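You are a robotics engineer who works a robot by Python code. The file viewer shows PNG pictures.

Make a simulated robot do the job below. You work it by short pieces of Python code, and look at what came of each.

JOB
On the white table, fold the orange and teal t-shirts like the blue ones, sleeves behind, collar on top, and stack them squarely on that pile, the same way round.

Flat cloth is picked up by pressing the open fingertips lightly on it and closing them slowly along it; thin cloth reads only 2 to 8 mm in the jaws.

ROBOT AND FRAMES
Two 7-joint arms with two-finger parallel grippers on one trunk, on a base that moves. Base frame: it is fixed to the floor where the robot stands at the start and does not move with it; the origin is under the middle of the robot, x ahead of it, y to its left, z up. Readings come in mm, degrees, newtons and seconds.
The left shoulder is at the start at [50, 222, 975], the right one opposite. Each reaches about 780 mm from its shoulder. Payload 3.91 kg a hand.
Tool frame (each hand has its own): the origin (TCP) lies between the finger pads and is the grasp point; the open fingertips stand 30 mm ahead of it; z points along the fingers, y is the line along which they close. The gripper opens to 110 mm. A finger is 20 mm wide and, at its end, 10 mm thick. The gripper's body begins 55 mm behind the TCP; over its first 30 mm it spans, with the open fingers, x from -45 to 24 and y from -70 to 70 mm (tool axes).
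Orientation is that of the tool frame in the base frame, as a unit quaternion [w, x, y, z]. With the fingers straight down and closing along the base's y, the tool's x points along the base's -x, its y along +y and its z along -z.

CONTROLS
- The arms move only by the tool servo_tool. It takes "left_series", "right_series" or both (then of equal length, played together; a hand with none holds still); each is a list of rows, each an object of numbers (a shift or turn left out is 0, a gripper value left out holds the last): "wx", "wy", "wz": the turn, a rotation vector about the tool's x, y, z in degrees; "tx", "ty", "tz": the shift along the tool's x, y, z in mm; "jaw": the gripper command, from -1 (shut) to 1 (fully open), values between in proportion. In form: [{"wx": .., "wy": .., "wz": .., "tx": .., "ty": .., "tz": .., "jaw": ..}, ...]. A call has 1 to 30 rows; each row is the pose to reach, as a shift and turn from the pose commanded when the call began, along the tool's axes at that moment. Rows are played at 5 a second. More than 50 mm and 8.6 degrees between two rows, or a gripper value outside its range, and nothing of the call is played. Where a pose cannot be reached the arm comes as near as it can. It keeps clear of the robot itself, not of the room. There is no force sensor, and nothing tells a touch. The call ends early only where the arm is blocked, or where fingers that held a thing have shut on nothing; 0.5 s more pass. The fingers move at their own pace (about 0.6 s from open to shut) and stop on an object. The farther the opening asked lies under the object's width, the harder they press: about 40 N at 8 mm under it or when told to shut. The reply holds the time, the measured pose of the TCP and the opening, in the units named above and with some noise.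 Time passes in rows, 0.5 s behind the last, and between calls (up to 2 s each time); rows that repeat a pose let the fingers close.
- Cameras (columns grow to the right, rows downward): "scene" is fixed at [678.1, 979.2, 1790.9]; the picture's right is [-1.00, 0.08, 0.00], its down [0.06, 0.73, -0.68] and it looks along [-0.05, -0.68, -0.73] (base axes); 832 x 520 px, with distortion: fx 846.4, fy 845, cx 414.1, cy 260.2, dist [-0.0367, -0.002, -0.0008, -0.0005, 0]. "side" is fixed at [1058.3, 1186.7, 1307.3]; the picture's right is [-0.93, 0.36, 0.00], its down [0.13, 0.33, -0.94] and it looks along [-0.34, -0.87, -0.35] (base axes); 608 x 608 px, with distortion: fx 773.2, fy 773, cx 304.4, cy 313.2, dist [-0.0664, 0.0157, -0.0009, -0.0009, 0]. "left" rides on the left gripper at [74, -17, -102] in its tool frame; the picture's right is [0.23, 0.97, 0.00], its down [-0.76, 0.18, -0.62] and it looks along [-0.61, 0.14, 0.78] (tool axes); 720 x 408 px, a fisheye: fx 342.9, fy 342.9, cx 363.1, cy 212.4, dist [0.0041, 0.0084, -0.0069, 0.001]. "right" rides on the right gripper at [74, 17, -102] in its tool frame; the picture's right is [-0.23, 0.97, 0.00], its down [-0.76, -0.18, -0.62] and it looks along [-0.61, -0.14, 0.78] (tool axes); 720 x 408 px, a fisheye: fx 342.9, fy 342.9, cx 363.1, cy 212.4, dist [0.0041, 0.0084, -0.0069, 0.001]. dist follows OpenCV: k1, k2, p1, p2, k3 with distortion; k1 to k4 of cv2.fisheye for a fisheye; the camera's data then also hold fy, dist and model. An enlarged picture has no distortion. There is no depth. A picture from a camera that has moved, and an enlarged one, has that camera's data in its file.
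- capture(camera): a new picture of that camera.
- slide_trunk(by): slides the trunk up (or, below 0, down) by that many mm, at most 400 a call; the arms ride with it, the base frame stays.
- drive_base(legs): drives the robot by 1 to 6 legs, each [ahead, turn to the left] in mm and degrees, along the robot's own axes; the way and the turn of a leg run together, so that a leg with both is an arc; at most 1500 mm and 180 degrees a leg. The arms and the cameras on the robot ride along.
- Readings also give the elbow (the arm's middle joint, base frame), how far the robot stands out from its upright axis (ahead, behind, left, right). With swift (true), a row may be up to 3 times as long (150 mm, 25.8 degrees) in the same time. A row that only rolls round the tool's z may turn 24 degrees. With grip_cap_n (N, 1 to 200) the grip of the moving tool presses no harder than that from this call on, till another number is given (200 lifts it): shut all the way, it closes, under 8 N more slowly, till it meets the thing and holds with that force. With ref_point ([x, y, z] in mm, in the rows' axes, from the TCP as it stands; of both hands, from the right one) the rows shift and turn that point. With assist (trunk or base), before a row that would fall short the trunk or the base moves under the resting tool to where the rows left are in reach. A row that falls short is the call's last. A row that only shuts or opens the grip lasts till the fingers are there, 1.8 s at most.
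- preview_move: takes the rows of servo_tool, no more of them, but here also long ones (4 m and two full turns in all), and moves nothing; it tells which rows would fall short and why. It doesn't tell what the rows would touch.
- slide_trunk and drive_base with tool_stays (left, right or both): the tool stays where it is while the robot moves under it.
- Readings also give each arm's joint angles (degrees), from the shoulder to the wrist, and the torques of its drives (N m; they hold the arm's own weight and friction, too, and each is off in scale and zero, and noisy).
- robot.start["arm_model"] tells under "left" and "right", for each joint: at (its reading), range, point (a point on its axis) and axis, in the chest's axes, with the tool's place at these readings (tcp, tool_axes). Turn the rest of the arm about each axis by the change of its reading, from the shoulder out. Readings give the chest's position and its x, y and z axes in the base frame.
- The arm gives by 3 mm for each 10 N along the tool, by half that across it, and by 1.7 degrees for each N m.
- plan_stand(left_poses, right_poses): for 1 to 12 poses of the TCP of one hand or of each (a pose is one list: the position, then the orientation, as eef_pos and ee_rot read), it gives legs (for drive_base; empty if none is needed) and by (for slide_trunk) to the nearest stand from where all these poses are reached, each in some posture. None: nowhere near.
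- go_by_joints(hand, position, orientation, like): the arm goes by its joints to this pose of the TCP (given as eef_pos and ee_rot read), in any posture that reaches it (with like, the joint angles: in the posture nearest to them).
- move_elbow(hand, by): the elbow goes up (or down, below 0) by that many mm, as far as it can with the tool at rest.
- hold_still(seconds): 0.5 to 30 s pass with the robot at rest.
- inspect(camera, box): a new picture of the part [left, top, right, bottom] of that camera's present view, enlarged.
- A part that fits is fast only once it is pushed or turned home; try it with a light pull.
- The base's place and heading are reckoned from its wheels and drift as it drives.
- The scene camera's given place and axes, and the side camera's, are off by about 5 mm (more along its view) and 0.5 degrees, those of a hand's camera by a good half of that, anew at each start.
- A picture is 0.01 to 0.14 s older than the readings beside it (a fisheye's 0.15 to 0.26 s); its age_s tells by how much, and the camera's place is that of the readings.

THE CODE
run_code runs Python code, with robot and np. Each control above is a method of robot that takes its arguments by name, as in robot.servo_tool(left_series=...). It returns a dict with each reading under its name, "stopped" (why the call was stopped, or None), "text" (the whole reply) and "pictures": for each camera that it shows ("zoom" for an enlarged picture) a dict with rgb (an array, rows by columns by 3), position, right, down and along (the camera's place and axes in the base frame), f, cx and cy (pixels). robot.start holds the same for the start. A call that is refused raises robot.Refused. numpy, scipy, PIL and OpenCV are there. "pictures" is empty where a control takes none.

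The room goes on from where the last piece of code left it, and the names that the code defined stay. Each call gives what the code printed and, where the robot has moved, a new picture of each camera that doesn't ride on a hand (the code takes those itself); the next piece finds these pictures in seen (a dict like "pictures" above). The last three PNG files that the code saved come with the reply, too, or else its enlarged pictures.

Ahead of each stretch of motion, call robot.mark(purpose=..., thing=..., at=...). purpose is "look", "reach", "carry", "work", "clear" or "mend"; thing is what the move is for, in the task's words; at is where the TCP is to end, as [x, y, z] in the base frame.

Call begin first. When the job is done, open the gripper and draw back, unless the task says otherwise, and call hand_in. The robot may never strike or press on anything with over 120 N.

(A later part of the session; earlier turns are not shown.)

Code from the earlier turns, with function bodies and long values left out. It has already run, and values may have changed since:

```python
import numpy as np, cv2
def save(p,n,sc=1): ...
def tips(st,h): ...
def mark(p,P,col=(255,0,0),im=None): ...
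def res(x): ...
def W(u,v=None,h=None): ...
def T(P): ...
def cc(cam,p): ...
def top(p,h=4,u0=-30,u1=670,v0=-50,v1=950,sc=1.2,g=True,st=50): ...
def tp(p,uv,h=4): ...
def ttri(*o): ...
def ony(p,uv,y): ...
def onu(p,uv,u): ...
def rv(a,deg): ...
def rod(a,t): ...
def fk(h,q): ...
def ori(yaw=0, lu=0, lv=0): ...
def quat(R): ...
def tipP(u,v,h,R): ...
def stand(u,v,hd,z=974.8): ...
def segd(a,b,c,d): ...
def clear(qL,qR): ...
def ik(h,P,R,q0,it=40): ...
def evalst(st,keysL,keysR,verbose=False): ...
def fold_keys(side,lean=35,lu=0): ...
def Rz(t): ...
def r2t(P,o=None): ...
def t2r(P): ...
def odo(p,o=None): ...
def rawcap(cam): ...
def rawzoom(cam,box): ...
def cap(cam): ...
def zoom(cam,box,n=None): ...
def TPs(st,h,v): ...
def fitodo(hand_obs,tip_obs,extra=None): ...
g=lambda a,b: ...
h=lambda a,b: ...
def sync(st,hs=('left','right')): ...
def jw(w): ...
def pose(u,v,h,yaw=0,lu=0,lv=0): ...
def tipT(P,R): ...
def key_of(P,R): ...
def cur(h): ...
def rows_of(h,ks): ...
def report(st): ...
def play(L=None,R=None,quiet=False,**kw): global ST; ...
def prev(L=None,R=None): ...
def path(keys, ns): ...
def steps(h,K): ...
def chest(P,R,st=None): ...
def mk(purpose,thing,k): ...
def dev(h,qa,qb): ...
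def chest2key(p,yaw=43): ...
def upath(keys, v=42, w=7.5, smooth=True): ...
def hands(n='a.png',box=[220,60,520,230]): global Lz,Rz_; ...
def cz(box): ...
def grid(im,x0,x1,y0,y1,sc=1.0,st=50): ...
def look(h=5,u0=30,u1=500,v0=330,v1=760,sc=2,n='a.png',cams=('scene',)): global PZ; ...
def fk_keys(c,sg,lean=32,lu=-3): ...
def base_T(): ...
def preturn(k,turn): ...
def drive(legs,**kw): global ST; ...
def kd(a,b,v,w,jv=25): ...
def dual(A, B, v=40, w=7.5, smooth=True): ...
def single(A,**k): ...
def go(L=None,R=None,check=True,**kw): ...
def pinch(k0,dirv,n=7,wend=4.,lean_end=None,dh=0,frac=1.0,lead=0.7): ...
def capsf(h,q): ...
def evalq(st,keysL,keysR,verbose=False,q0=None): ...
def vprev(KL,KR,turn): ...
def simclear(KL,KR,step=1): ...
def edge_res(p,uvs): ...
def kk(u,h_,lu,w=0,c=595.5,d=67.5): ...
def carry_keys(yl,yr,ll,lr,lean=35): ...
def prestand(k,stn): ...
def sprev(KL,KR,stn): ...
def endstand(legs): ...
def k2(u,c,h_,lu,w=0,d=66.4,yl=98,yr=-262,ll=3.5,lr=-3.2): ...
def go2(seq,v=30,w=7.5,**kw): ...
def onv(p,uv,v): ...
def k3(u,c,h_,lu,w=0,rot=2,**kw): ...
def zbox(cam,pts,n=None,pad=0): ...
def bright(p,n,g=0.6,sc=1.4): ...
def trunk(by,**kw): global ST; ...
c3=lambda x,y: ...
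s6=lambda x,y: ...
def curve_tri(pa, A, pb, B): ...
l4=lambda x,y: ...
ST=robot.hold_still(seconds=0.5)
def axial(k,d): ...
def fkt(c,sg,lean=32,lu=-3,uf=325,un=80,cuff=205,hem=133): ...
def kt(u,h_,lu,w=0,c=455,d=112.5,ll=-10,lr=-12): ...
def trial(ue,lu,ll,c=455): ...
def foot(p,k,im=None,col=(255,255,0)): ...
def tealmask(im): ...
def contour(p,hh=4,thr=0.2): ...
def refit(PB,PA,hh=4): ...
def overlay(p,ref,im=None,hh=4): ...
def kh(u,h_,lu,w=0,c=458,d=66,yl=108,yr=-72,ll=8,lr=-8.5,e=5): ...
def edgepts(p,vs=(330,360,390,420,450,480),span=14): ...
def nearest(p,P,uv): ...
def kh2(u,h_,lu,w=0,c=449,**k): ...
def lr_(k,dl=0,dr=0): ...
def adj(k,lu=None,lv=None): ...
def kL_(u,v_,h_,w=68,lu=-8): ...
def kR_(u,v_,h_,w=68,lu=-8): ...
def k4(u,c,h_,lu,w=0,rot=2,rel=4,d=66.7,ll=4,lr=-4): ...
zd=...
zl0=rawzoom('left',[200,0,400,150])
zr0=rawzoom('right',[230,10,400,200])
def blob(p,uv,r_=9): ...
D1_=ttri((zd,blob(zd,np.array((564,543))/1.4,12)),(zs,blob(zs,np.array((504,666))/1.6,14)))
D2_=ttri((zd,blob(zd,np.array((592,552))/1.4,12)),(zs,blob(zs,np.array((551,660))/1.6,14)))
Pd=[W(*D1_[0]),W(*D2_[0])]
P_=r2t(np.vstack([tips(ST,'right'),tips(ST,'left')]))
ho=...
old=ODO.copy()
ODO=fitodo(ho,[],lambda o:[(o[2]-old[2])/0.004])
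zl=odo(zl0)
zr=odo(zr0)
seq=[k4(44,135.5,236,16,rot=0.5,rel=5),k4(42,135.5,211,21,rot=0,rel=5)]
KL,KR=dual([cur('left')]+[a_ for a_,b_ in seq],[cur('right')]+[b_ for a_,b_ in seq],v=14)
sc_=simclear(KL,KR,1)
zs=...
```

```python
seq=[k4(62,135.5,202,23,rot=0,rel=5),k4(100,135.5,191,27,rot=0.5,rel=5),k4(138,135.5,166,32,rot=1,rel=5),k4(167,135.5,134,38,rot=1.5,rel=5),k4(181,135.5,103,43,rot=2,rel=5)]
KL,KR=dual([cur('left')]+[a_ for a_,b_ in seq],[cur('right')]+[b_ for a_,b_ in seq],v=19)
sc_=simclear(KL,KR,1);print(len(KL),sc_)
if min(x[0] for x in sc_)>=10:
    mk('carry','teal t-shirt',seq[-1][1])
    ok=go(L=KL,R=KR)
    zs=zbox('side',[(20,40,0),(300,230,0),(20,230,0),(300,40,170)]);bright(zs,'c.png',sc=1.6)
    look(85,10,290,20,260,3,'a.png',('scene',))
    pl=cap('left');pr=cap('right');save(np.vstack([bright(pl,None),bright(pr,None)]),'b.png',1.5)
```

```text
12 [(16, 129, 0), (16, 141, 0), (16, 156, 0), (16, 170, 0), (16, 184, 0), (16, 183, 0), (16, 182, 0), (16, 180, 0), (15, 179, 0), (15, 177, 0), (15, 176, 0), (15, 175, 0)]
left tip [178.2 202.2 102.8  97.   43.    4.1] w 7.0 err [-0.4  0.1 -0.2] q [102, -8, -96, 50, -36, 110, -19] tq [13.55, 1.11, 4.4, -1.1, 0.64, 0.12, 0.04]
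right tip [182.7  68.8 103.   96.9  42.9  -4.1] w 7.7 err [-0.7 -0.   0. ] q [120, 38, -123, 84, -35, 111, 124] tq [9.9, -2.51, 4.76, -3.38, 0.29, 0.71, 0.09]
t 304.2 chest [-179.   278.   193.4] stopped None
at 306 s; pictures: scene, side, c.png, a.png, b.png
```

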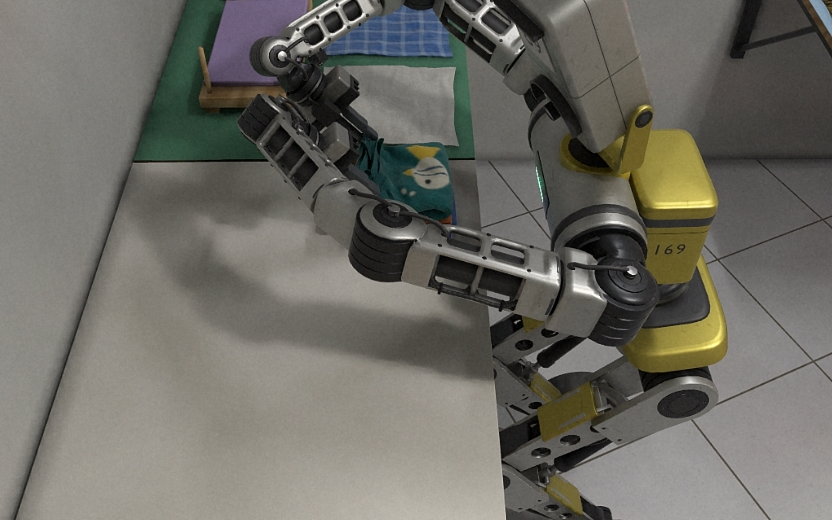

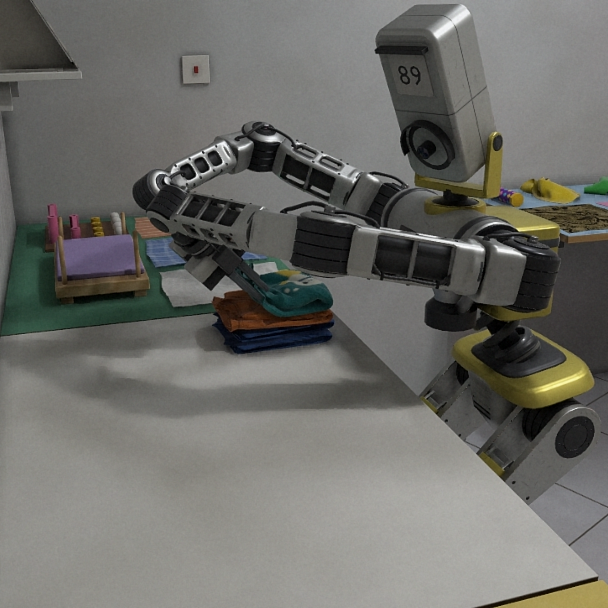

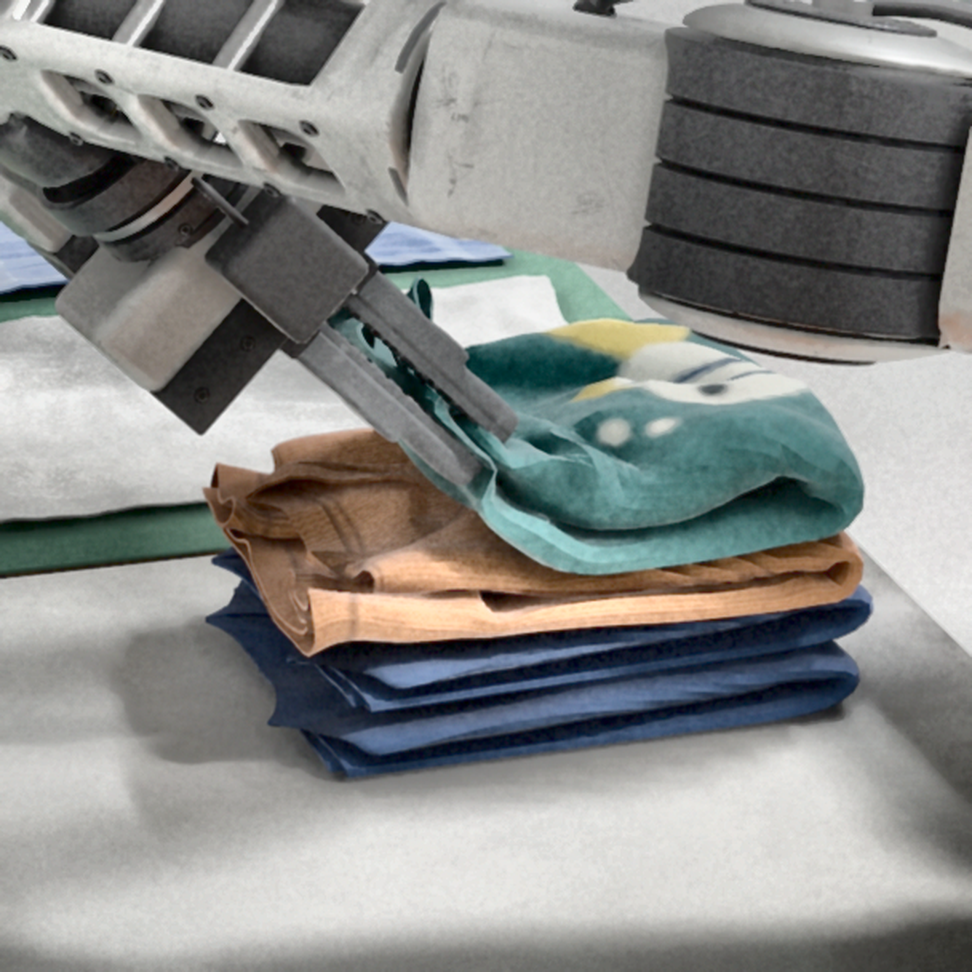

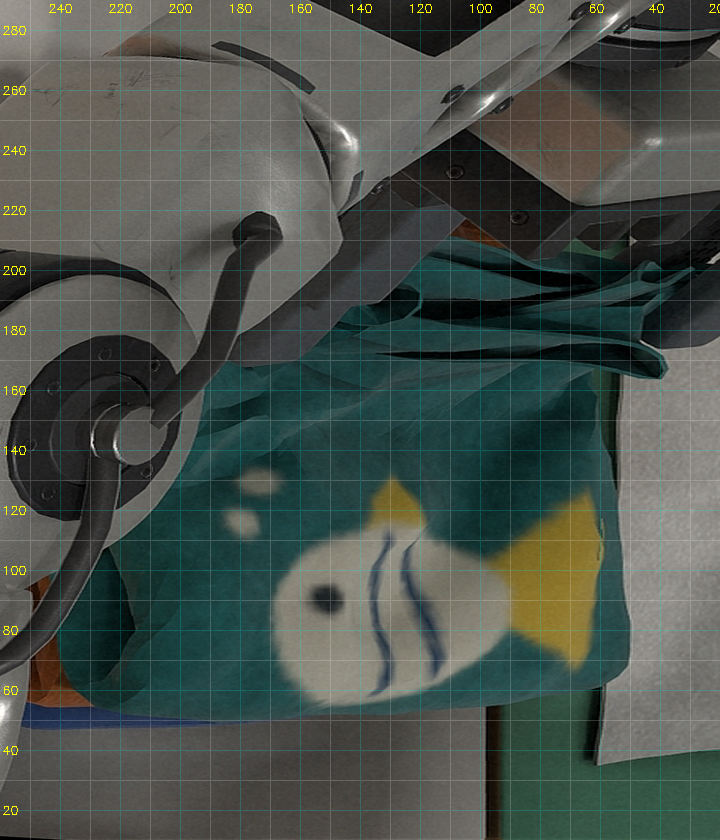

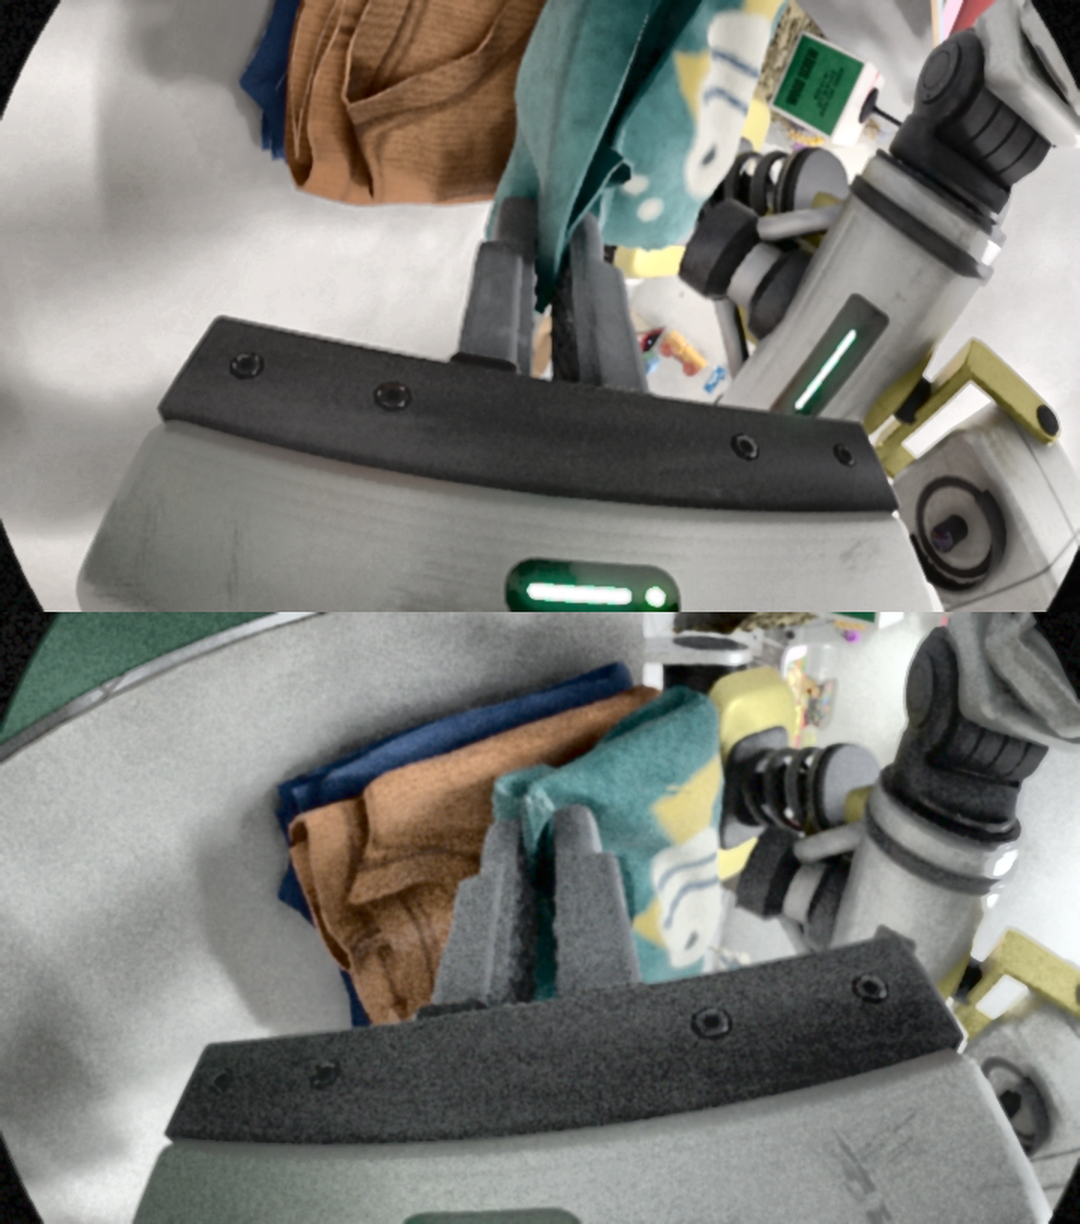

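```python
e_=k4(193,135.5,95,45,rel=5);o2=k4(193,135.5,95,45,17,rel=5)
K1L,K1R=dual([cur('left'),e_[0]],[cur('right'),e_[1]],v=8)
seq=[k4(207,135.5,96,43,22,rel=5),k4(230,135.5,96,37,24,rel=5),k4(252,135.5,97,29,24,rel=5),k4(266,135.5,116,19,24,rel=5),k4(266,135.5,150,8,24,rel=5)]
K2L,K2R=dual([o2[0]]+[a_ for a_,b_ in seq],[o2[1]]+[b_ for a_,b_ in seq],v=[12,14,14,18,24])
KL=np.vstack([K1L,[o2[0]],K2L]);KR=np.vstack([K1R,[o2[1]],K2R]);sc_=simclear(KL,KR);print(sc_)
r_=prev(KL,KR)
if 'every row' in r_['text'] and min(x[0] for x in sc_)>=10:
    mk('carry','teal t-shirt',e_[1])
    ok=go(L=K1L,R=K1R,quiet=True)
    if ok:
        mk('clear','teal t-shirt',seq[-1][1])
        ok=go(L=np.vstack([[o2[0]],K2L]),R=np.vstack([[o2[1]],K2R]))
    zs=zbox('side',[(20,40,0),(300,230,0),(20,230,0),(300,40,170)]);bright(zs,'c.png',sc=1.6)
    look(90,10,290,20,260,3,'a.png',('scene',))
    pl=cap('left');pr=cap('right');save(np.vstack([bright(pl,None),bright(pr,None)]),'b.png',1.5)
```

```text
[(15, 174, 0), (15, 173, 0), (15, 171, 0), (15, 171, 0), (15, 168, 0), (15, 162, 0), (15, 161, 0), (16, 162, 0), (16, 165, 0), (17, 170, 0), (17, 174, 0), (17, 176, 0)]
every row is in reach
left tip [263.4 201.9 150.3  96.8   8.1   4. ] w 23.0 err [-0.2 -0.2  0.3] q [119, -8, -103, 53, -48, 96, -25] tq [12.02, 2.91, 3.82, -3.23, 0.2, -0.07, -0.02]
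right tip [268.3  68.6 149.5  96.9   8.1  -4. ] w 23.7 err [ 0.1 -0.2 -0.5] q [132, 40, -120, 86, -51, 96, 123] tq [8.53, -3.35, 4.47, -4.71, 0.25, 0.29, -0.04]
t 311.3 chest [-178.8  278.   194.3] stopped None
at 311 s; pictures: scene, side, c.png, a.png, b.png
```

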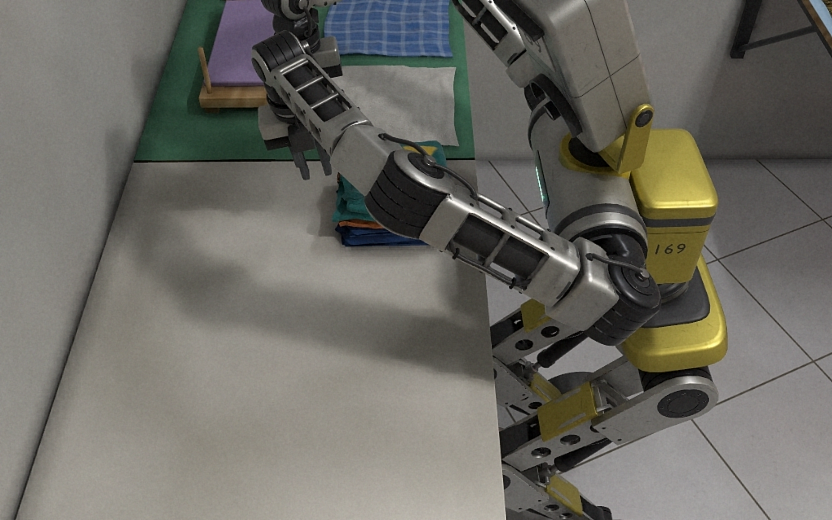

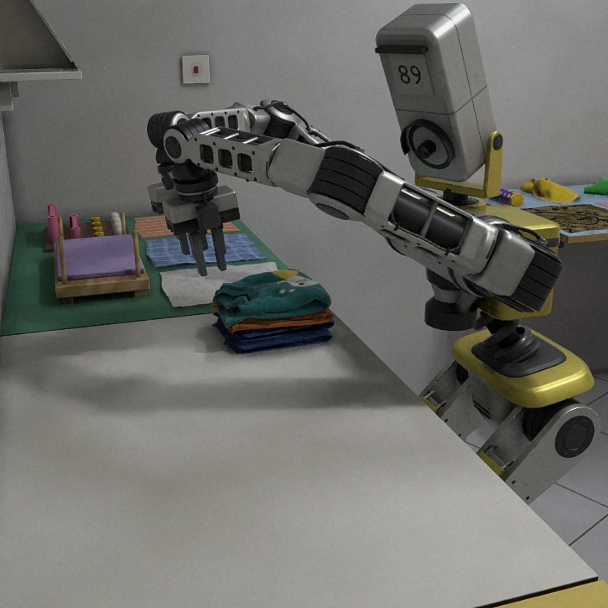

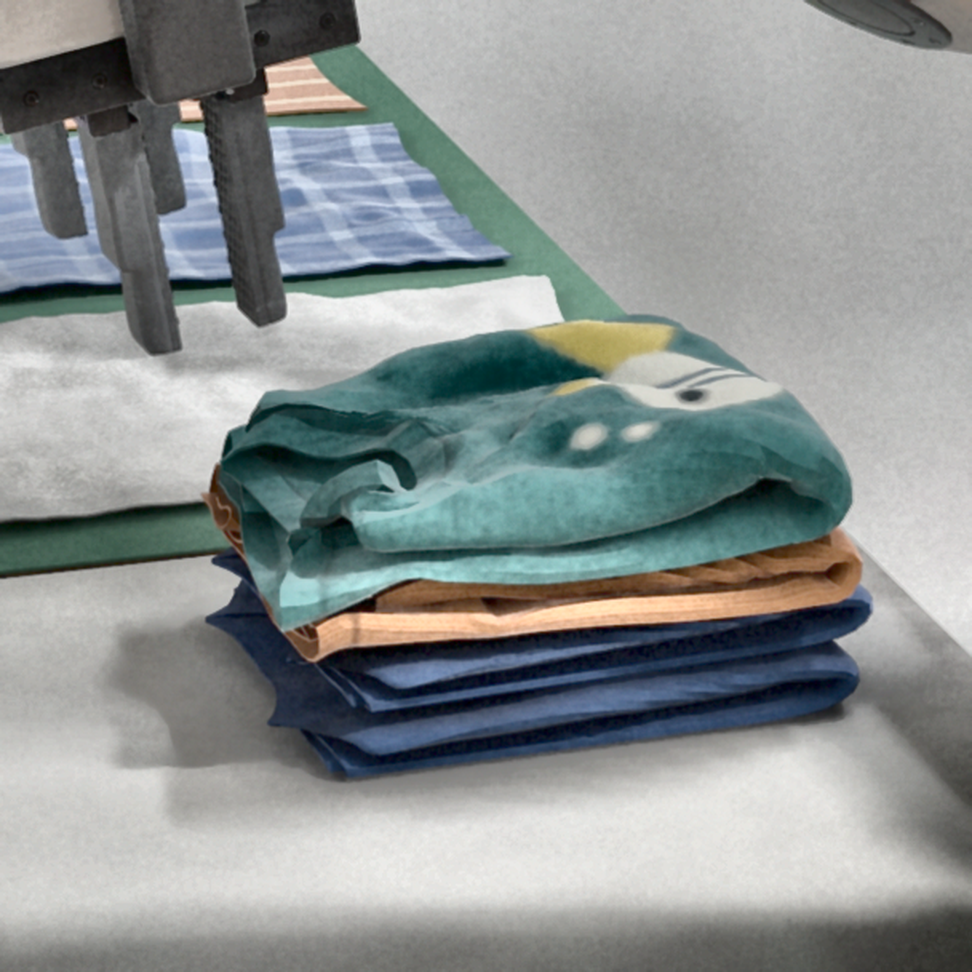

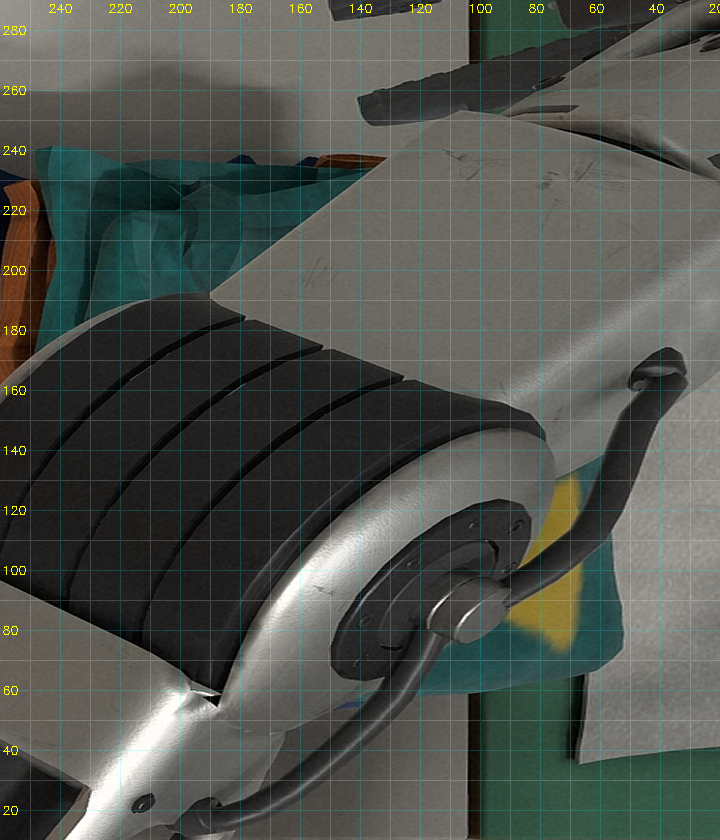

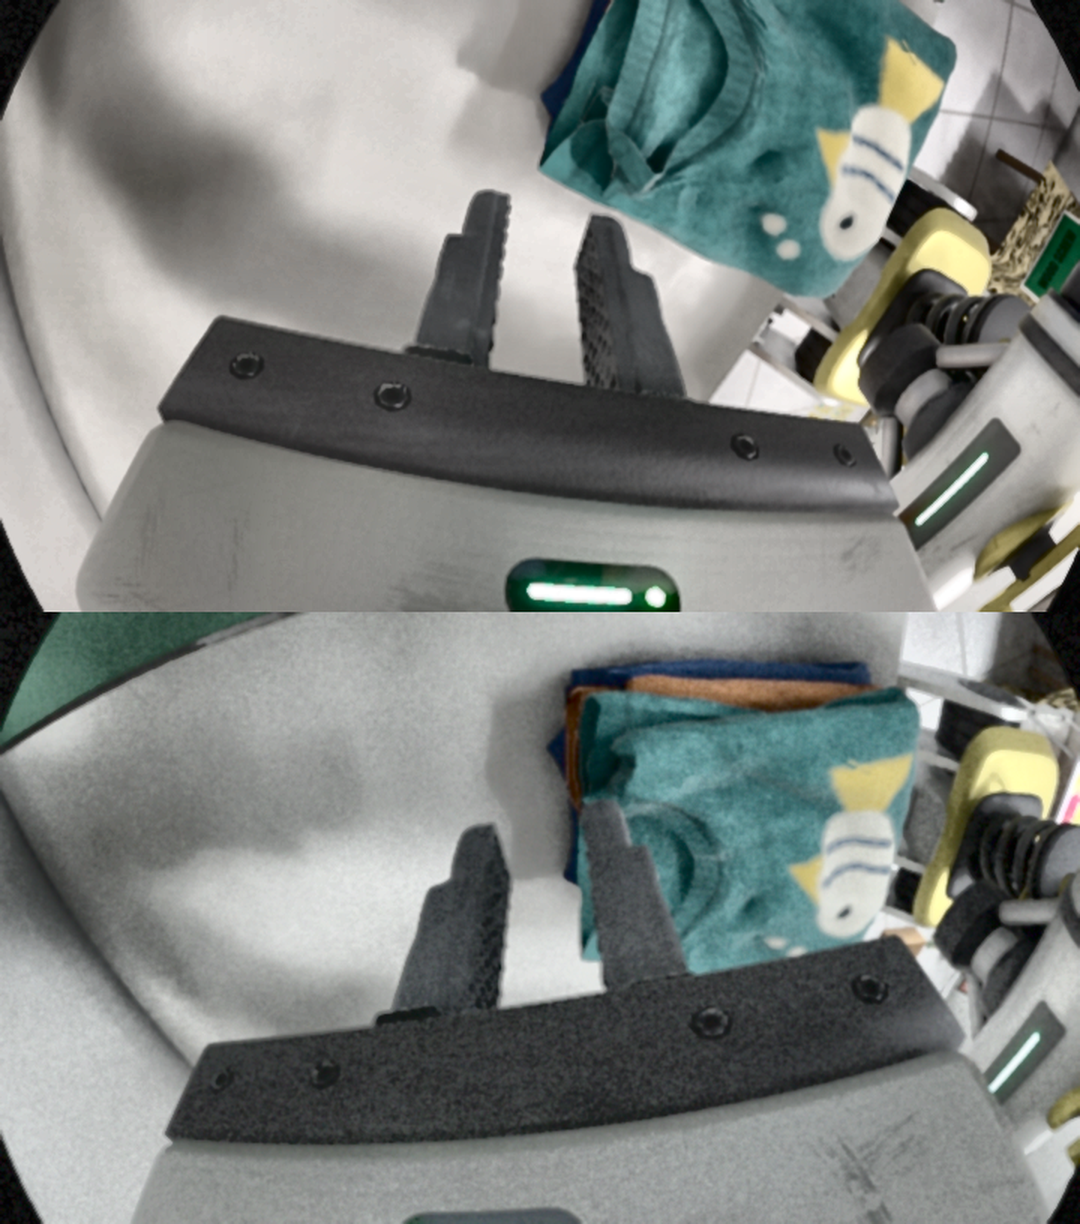

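```python
zl=zoom('left',[340,0,650,210]);zr=zoom('right',[350,20,630,260])
bright(zl,'a.png');bright(zr,'b.png')
zs=zbox('side',[(150,60,70),(250,220,50),(150,220,50),(250,60,120)]);bright(zs,'c.png',sc=1.6)
```

```text
at 311 s; pictures: a.png, b.png, c.png
```

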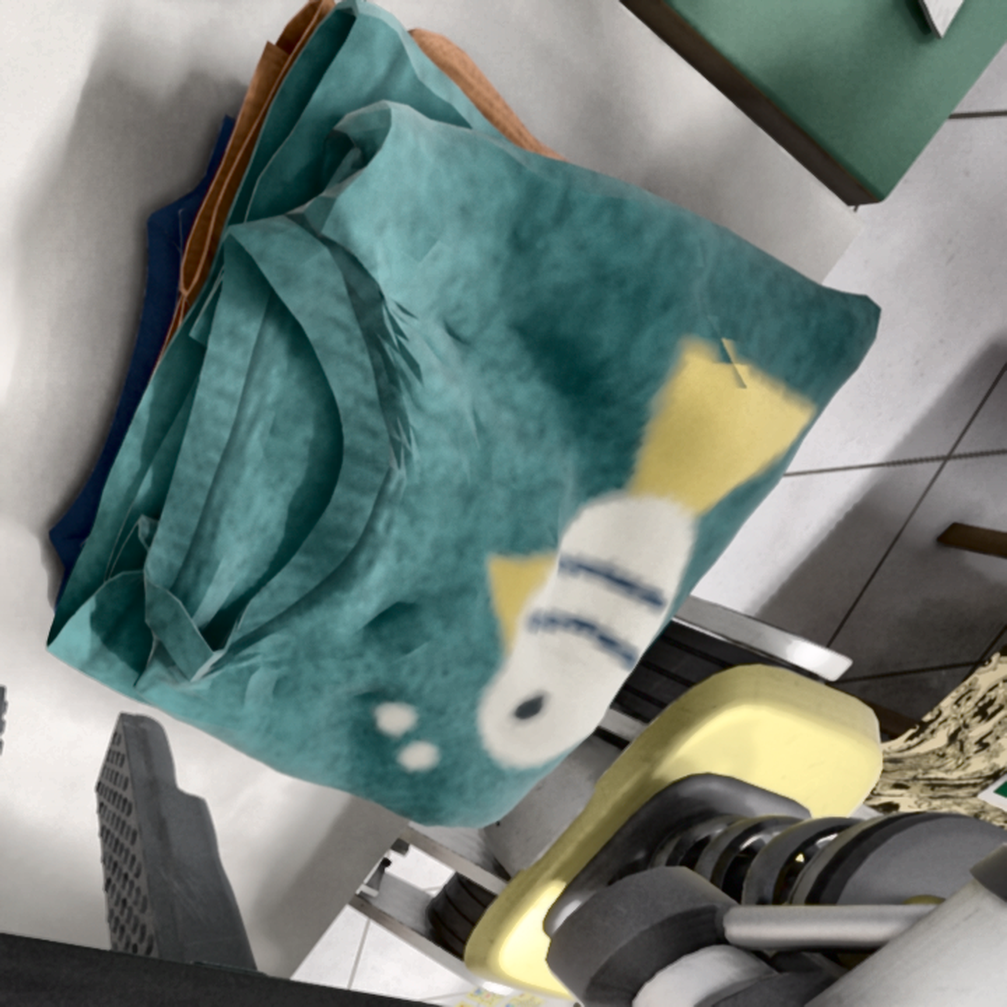

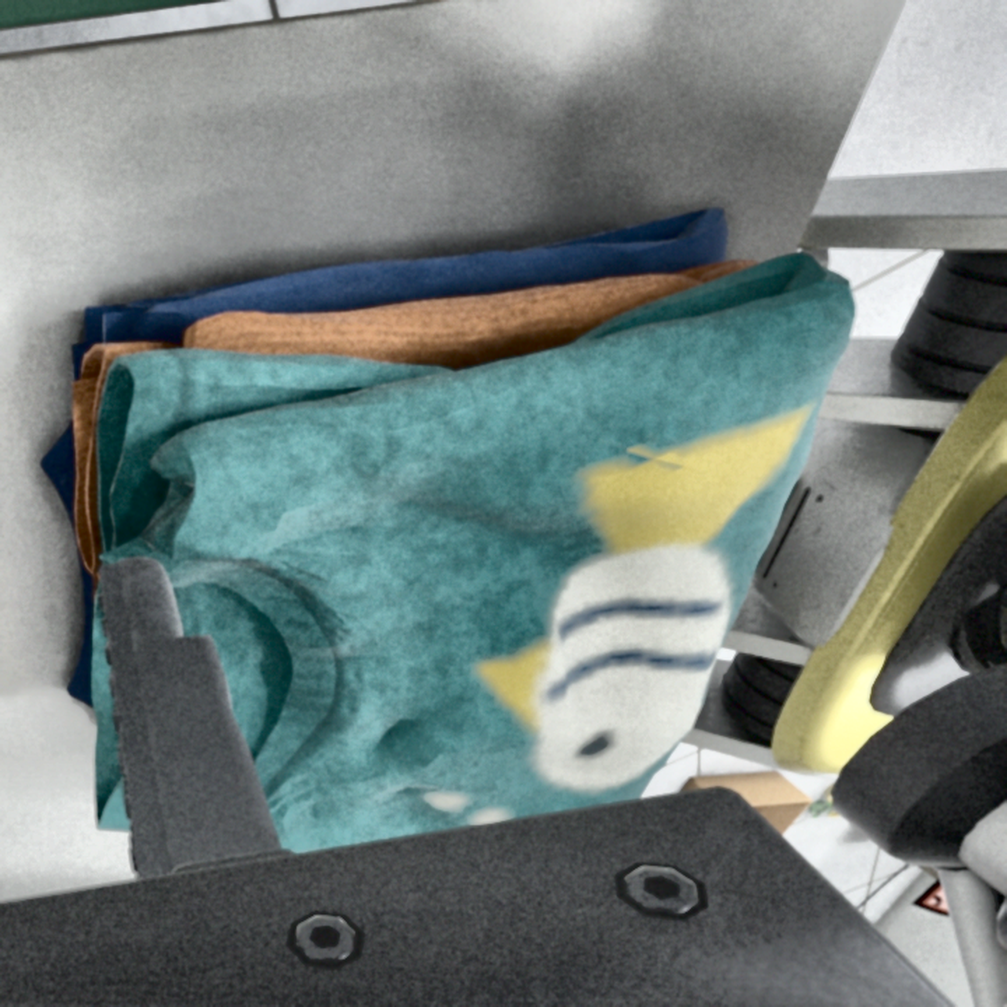

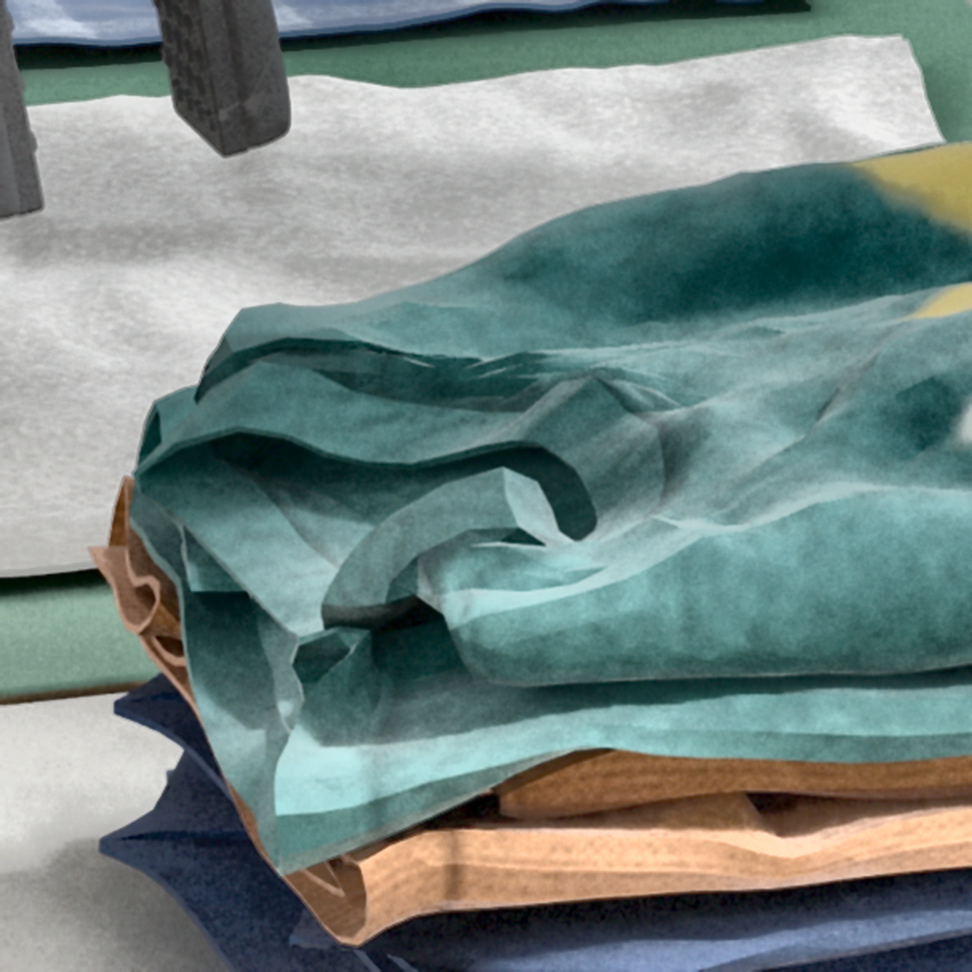

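```python
zs2=zbox('side',[(20,40,0),(300,230,0),(20,230,0),(300,40,170)])
F={'eye':((529,707),(596,743),(692,396)),'dot1':((396,718),(447,801),(589,436)),'dot2':((420,755),None,(637,432)),'fin':((490,557),(476,664),(552,394)),'tail far':((684,340),(582,471),(527,331)),'tail near':((813,407),(812,406),(672,327))}
for nm,(a_,b_,c2) in F.items():
    o=[(zl,np.array(a_)/1.4),(zs2,np.array(c2)/1.6)]+([(zr,np.array(b_)/1.4)] if b_ else [])
    print(nm,ttri(*o))
G_={'collar tip L':((215,655),(503,468)),'collar back L':((148,572),(325,625)),'collar tip R':((228,232),(135,472)),'neck front':((343,450),(560,455)),'shoulder L':((137,688),(440,600)),'shoulder R':((385,103),(275,303)),'hem L':((48,648),(280,872))}
for nm,(a_,c2) in G_.items(): print(nm,ttri((zl,np.array(a_)/1.4),(zs,np.array(c2)/1.6)))
print('fold corner R',ttri((zl,np.array((875,300))/1.4),(zr,np.array((845,283))/1.4)),'hem R',ttri((zl,np.array((352,5))/1.4),(zr,np.array((115,358))/1.4)))
print('left side profile',[onv(zs2,np.array(x_)/1.6,215).round(0) for x_ in ((851,490),(800,545),(760,478),(600,575),(560,545))])
```

```text
eye (array([ 97.7, 171.1, 101.3]), [0.9, 0.6, 0.8])
dot1 (array([138.2, 188.7,  97.5]), [0.4, 0.6, 0.4])
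dot2 (array([124.2, 197.3, 100.8]), [0.1, 0.1])
fin (array([138.3, 138. ,  94.3]), [1.3, 2.8, 1.5])
tail far (array([130.5,  81.1,  99.6]), [0.6, 1.4, 0.9])
tail near (array([75.3, 76.4, 95.4]), [1.0, 0.6, 1.2])
collar tip L (array([207.6, 187.7,  97.2]), [0.2, 0.2])
collar back L (array([229.4, 176.1,  73.7]), [1.0, 1.0])
collar tip R (array([241.3,  99.1,  71.1]), [0.0, 0.0])
neck front (array([187.6, 128.9,  76.7]), [1.6, 1.6])
shoulder L (array([221.4, 207.3,  86.4]), [0.4, 0.4])
shoulder R (array([218.2,  70.7,  83.5]), [3.9, 3.9])
hem L (array([244.7, 213.3,  53.2]), [0.5, 0.5])
fold corner R (array([73. , 51.9, 87.5]), [0.7, 0.7]) hem R (array([230.9,  52.7,  59.1]), [1.8, 1.8])
left side profile [array([ 58., 215.,  80.]), array([ 75., 215.,  63.]), array([ 89., 215.,  87.]), array([142., 215.,  60.]), array([155., 215.,  72.])]
at 311 s; pictures: 747_zoom.png
```

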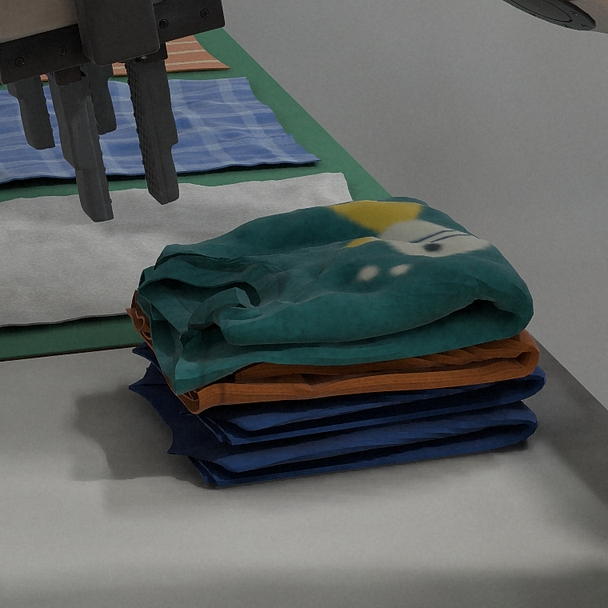

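```python
seq=[k4(190,134,148,3,40,rot=3,rel=4),k4(112,134,122,0,50,rot=4,rel=3),k4(109,134,92,0,50,rot=4,rel=3),k4(107,134,60,0,50,rot=4,rel=3)]
KL,KR=dual([cur('left')]+[a_ for a_,b_ in seq],[cur('right')]+[b_ for a_,b_ in seq],v=[40,36,20,14])
sc_=simclear(KL,KR,1);print(len(KL),sc_,KL[:,[0,2]].round(0).tolist())
if min(x[0] for x in sc_)>=10:
    mk('work','teal t-shirt',seq[-1][1])
    ok=go(L=KL,R=KR)
    zs=zbox('side',[(20,40,0),(300,230,0),(20,230,0),(300,40,170)]);bright(zs,'c.png',sc=1.6)
    pl=cap('left');pr=cap('right');save(np.vstack([bright(pl,None),bright(pr,None)]),'b.png',1.5)
```

```text
10 [(17, 180, 0), (16, 184, 0), (16, 178, 0), (16, 144, 0), (15, 111, 0), (15, 100, 0), (15, 97, 0), (15, 96, 0), (15, 95, 0), (15, 96, 0)] [[241.0, 150.0], [207.0, 149.0], [174.0, 147.0], [143.0, 140.0], [113.0, 129.0], [106.0, 110.0], [104.0, 92.0], [103.0, 79.0], [103.0, 67.0], [102.0, 60.0]]
left tip [102.3 200.   61.9  97.2   0.2   4.3] w 49.3 err [ 0.  -0.4  1.9] q [130, 0, -105, 107, -53, 63, 10] tq [7.52, 2.2, 2.91, -2.54, -0.02, -0.08, 0.03]
right tip [111.4  67.7  60.9  97.1   0.2  -4.1] w 49.6 err [-0.2  0.1  0.9] q [142, 65, -125, 137, -65, 81, 149] tq [4.4, -4.1, 2.88, -2.25, 0.11, 0.14, -0.02]
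t 313.8 chest [-179.2  278.2  194.1] stopped None
at 314 s; pictures: scene, side, c.png, b.png
```

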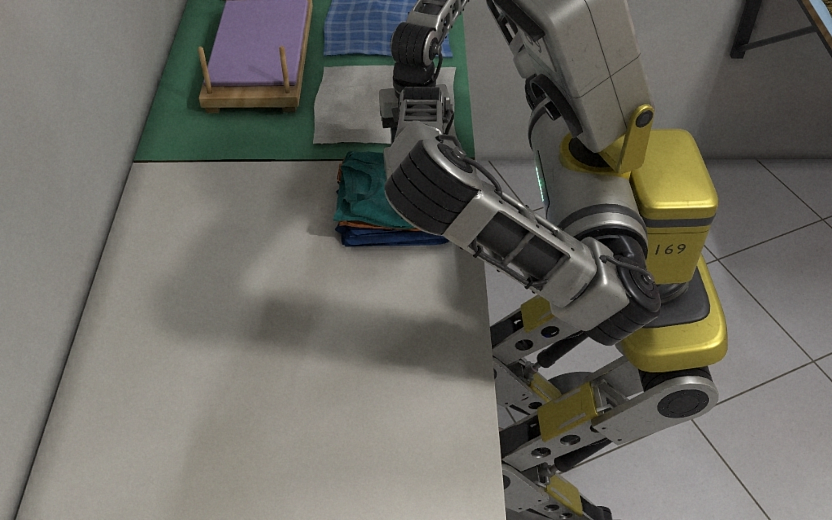

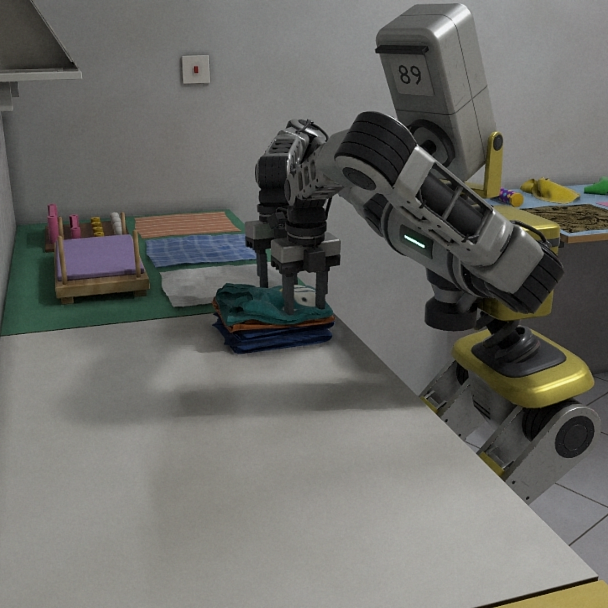

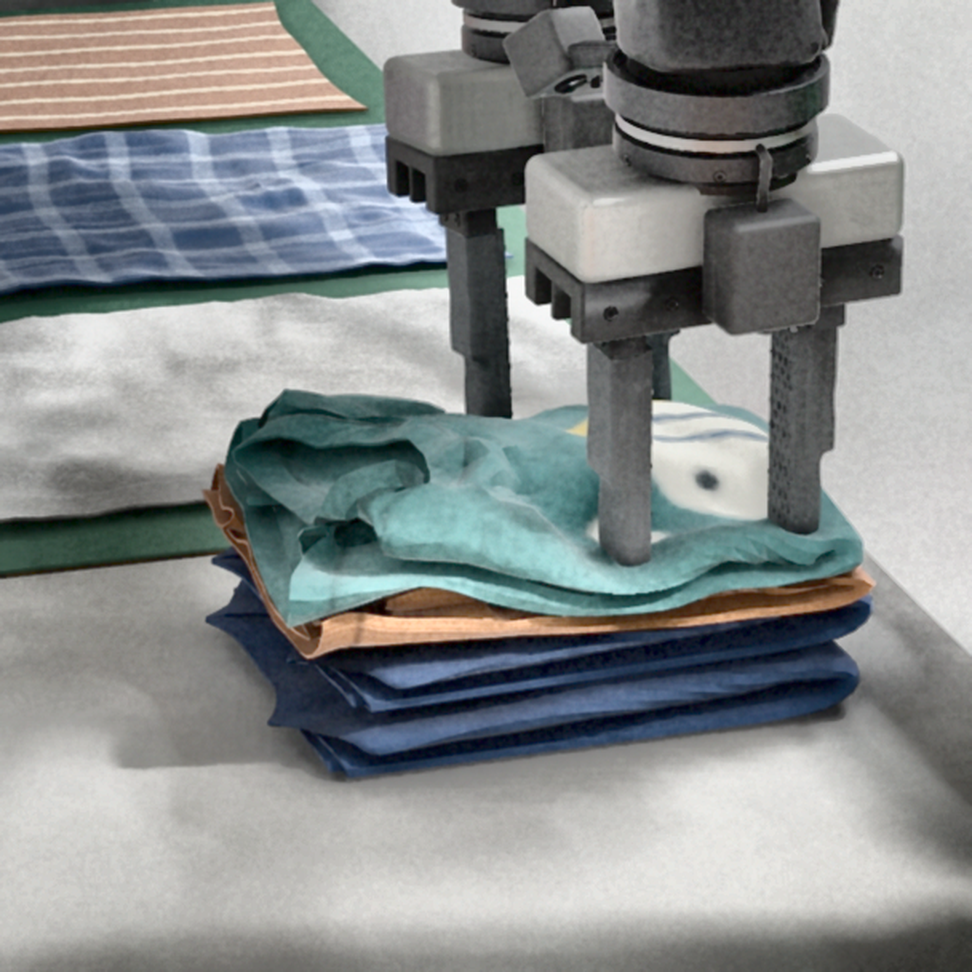

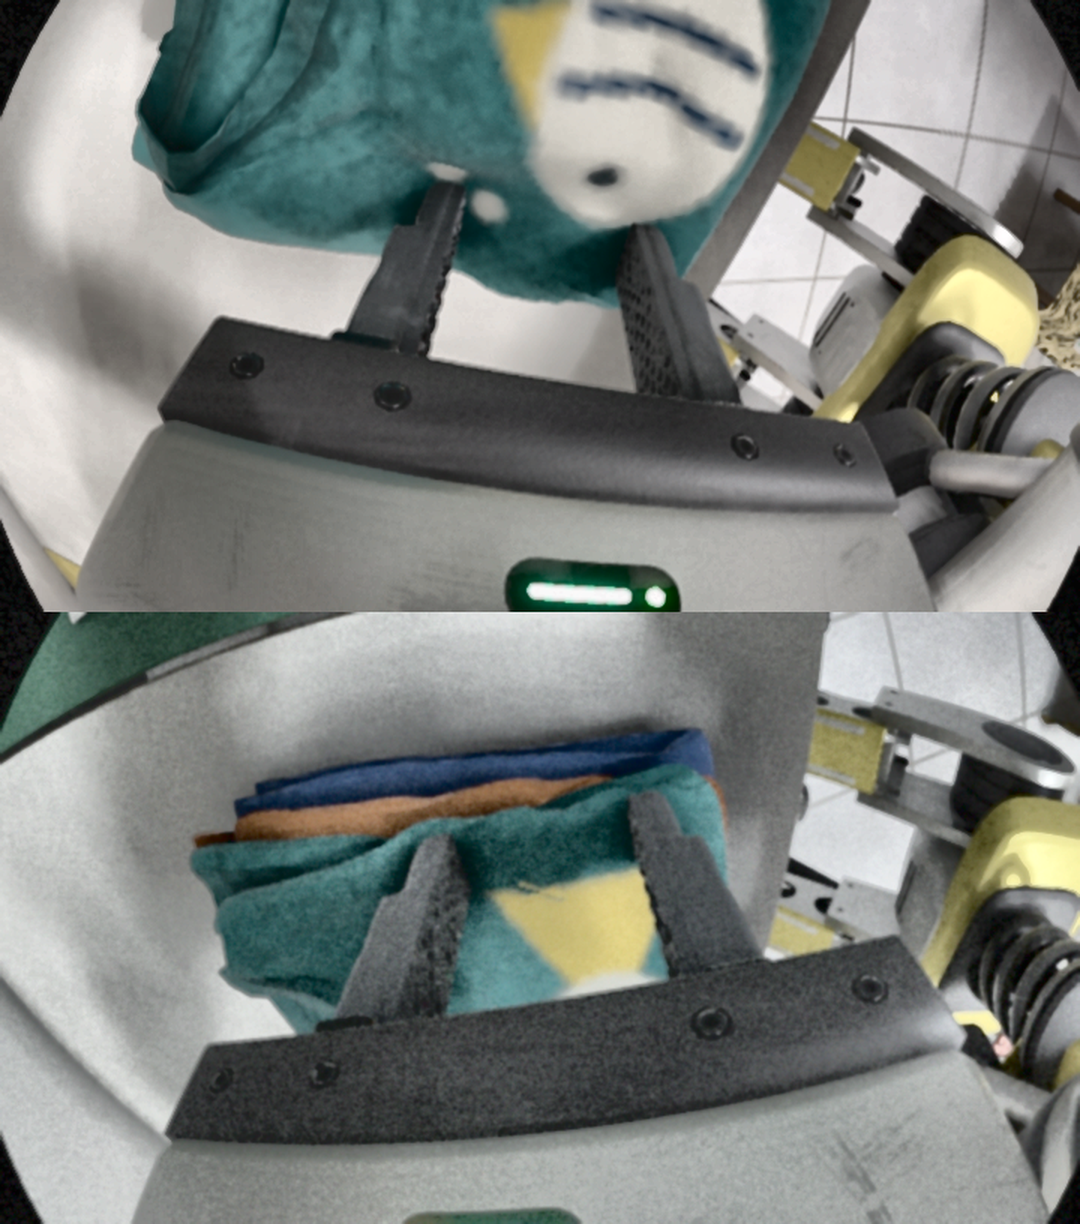

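```python
cL,cR=cur('left'),cur('right')
seq=[([103,200,100,97,0,4,48],[112,66,102,-263,0,-4,50]),([135,195,122,97,-6,3,24],[125,20,165,-258,-2,-4,70]),([176,187,112,96,-14,2,0],[140,-35,215,-250,-4,-4,100])]
KL,KR=dual([cL]+[a_ for a_,b_ in seq],[cR]+[b_ for a_,b_ in seq],v=[26,38,38])
sc_=simclear(KL,KR,1);print(len(KL),sc_)
if min(x[0] for x in sc_)>=10:
    mk('reach','teal t-shirt collar',seq[-1][0])
    ok=go(L=KL,R=KR)
    zs=zbox('side',[(20,40,0),(300,230,0),(20,230,0),(300,40,170)]);bright(zs,'c.png',sc=1.6)
    pl=cap('left');pr=cap('right');save(np.vstack([bright(pl,None),bright(pr,None)]),'b.png',1.5)
```

```text
7 [(16, 95, 0), (16, 96, 0), (26, 103, 0), (45, 114, 0), (69, 125, 0), (98, 137, 0), (117, 143, 0)]
left tip [176.6 187.2 112.8  95.8 -13.9   2.1] w 0.0 err [0.7 0.2 0.8] q [135, -3, -106, 96, -59, 70, 4] tq [8.21, 3.68, 3.89, -4.31, -0.21, -0.09, 0.0]
right tip [139.4 -35.4 215.  109.7  -4.2  -4.3] w 99.5 err [-0.7 -0.6 -0.1] q [152, 72, -111, 112, -57, 113, 116] tq [4.89, -7.28, 4.0, -4.0, -0.03, -0.07, 0.04]
t 315.9 chest [-178.9  278.1  193.6] stopped None
at 316 s; pictures: scene, side, c.png, b.png
```

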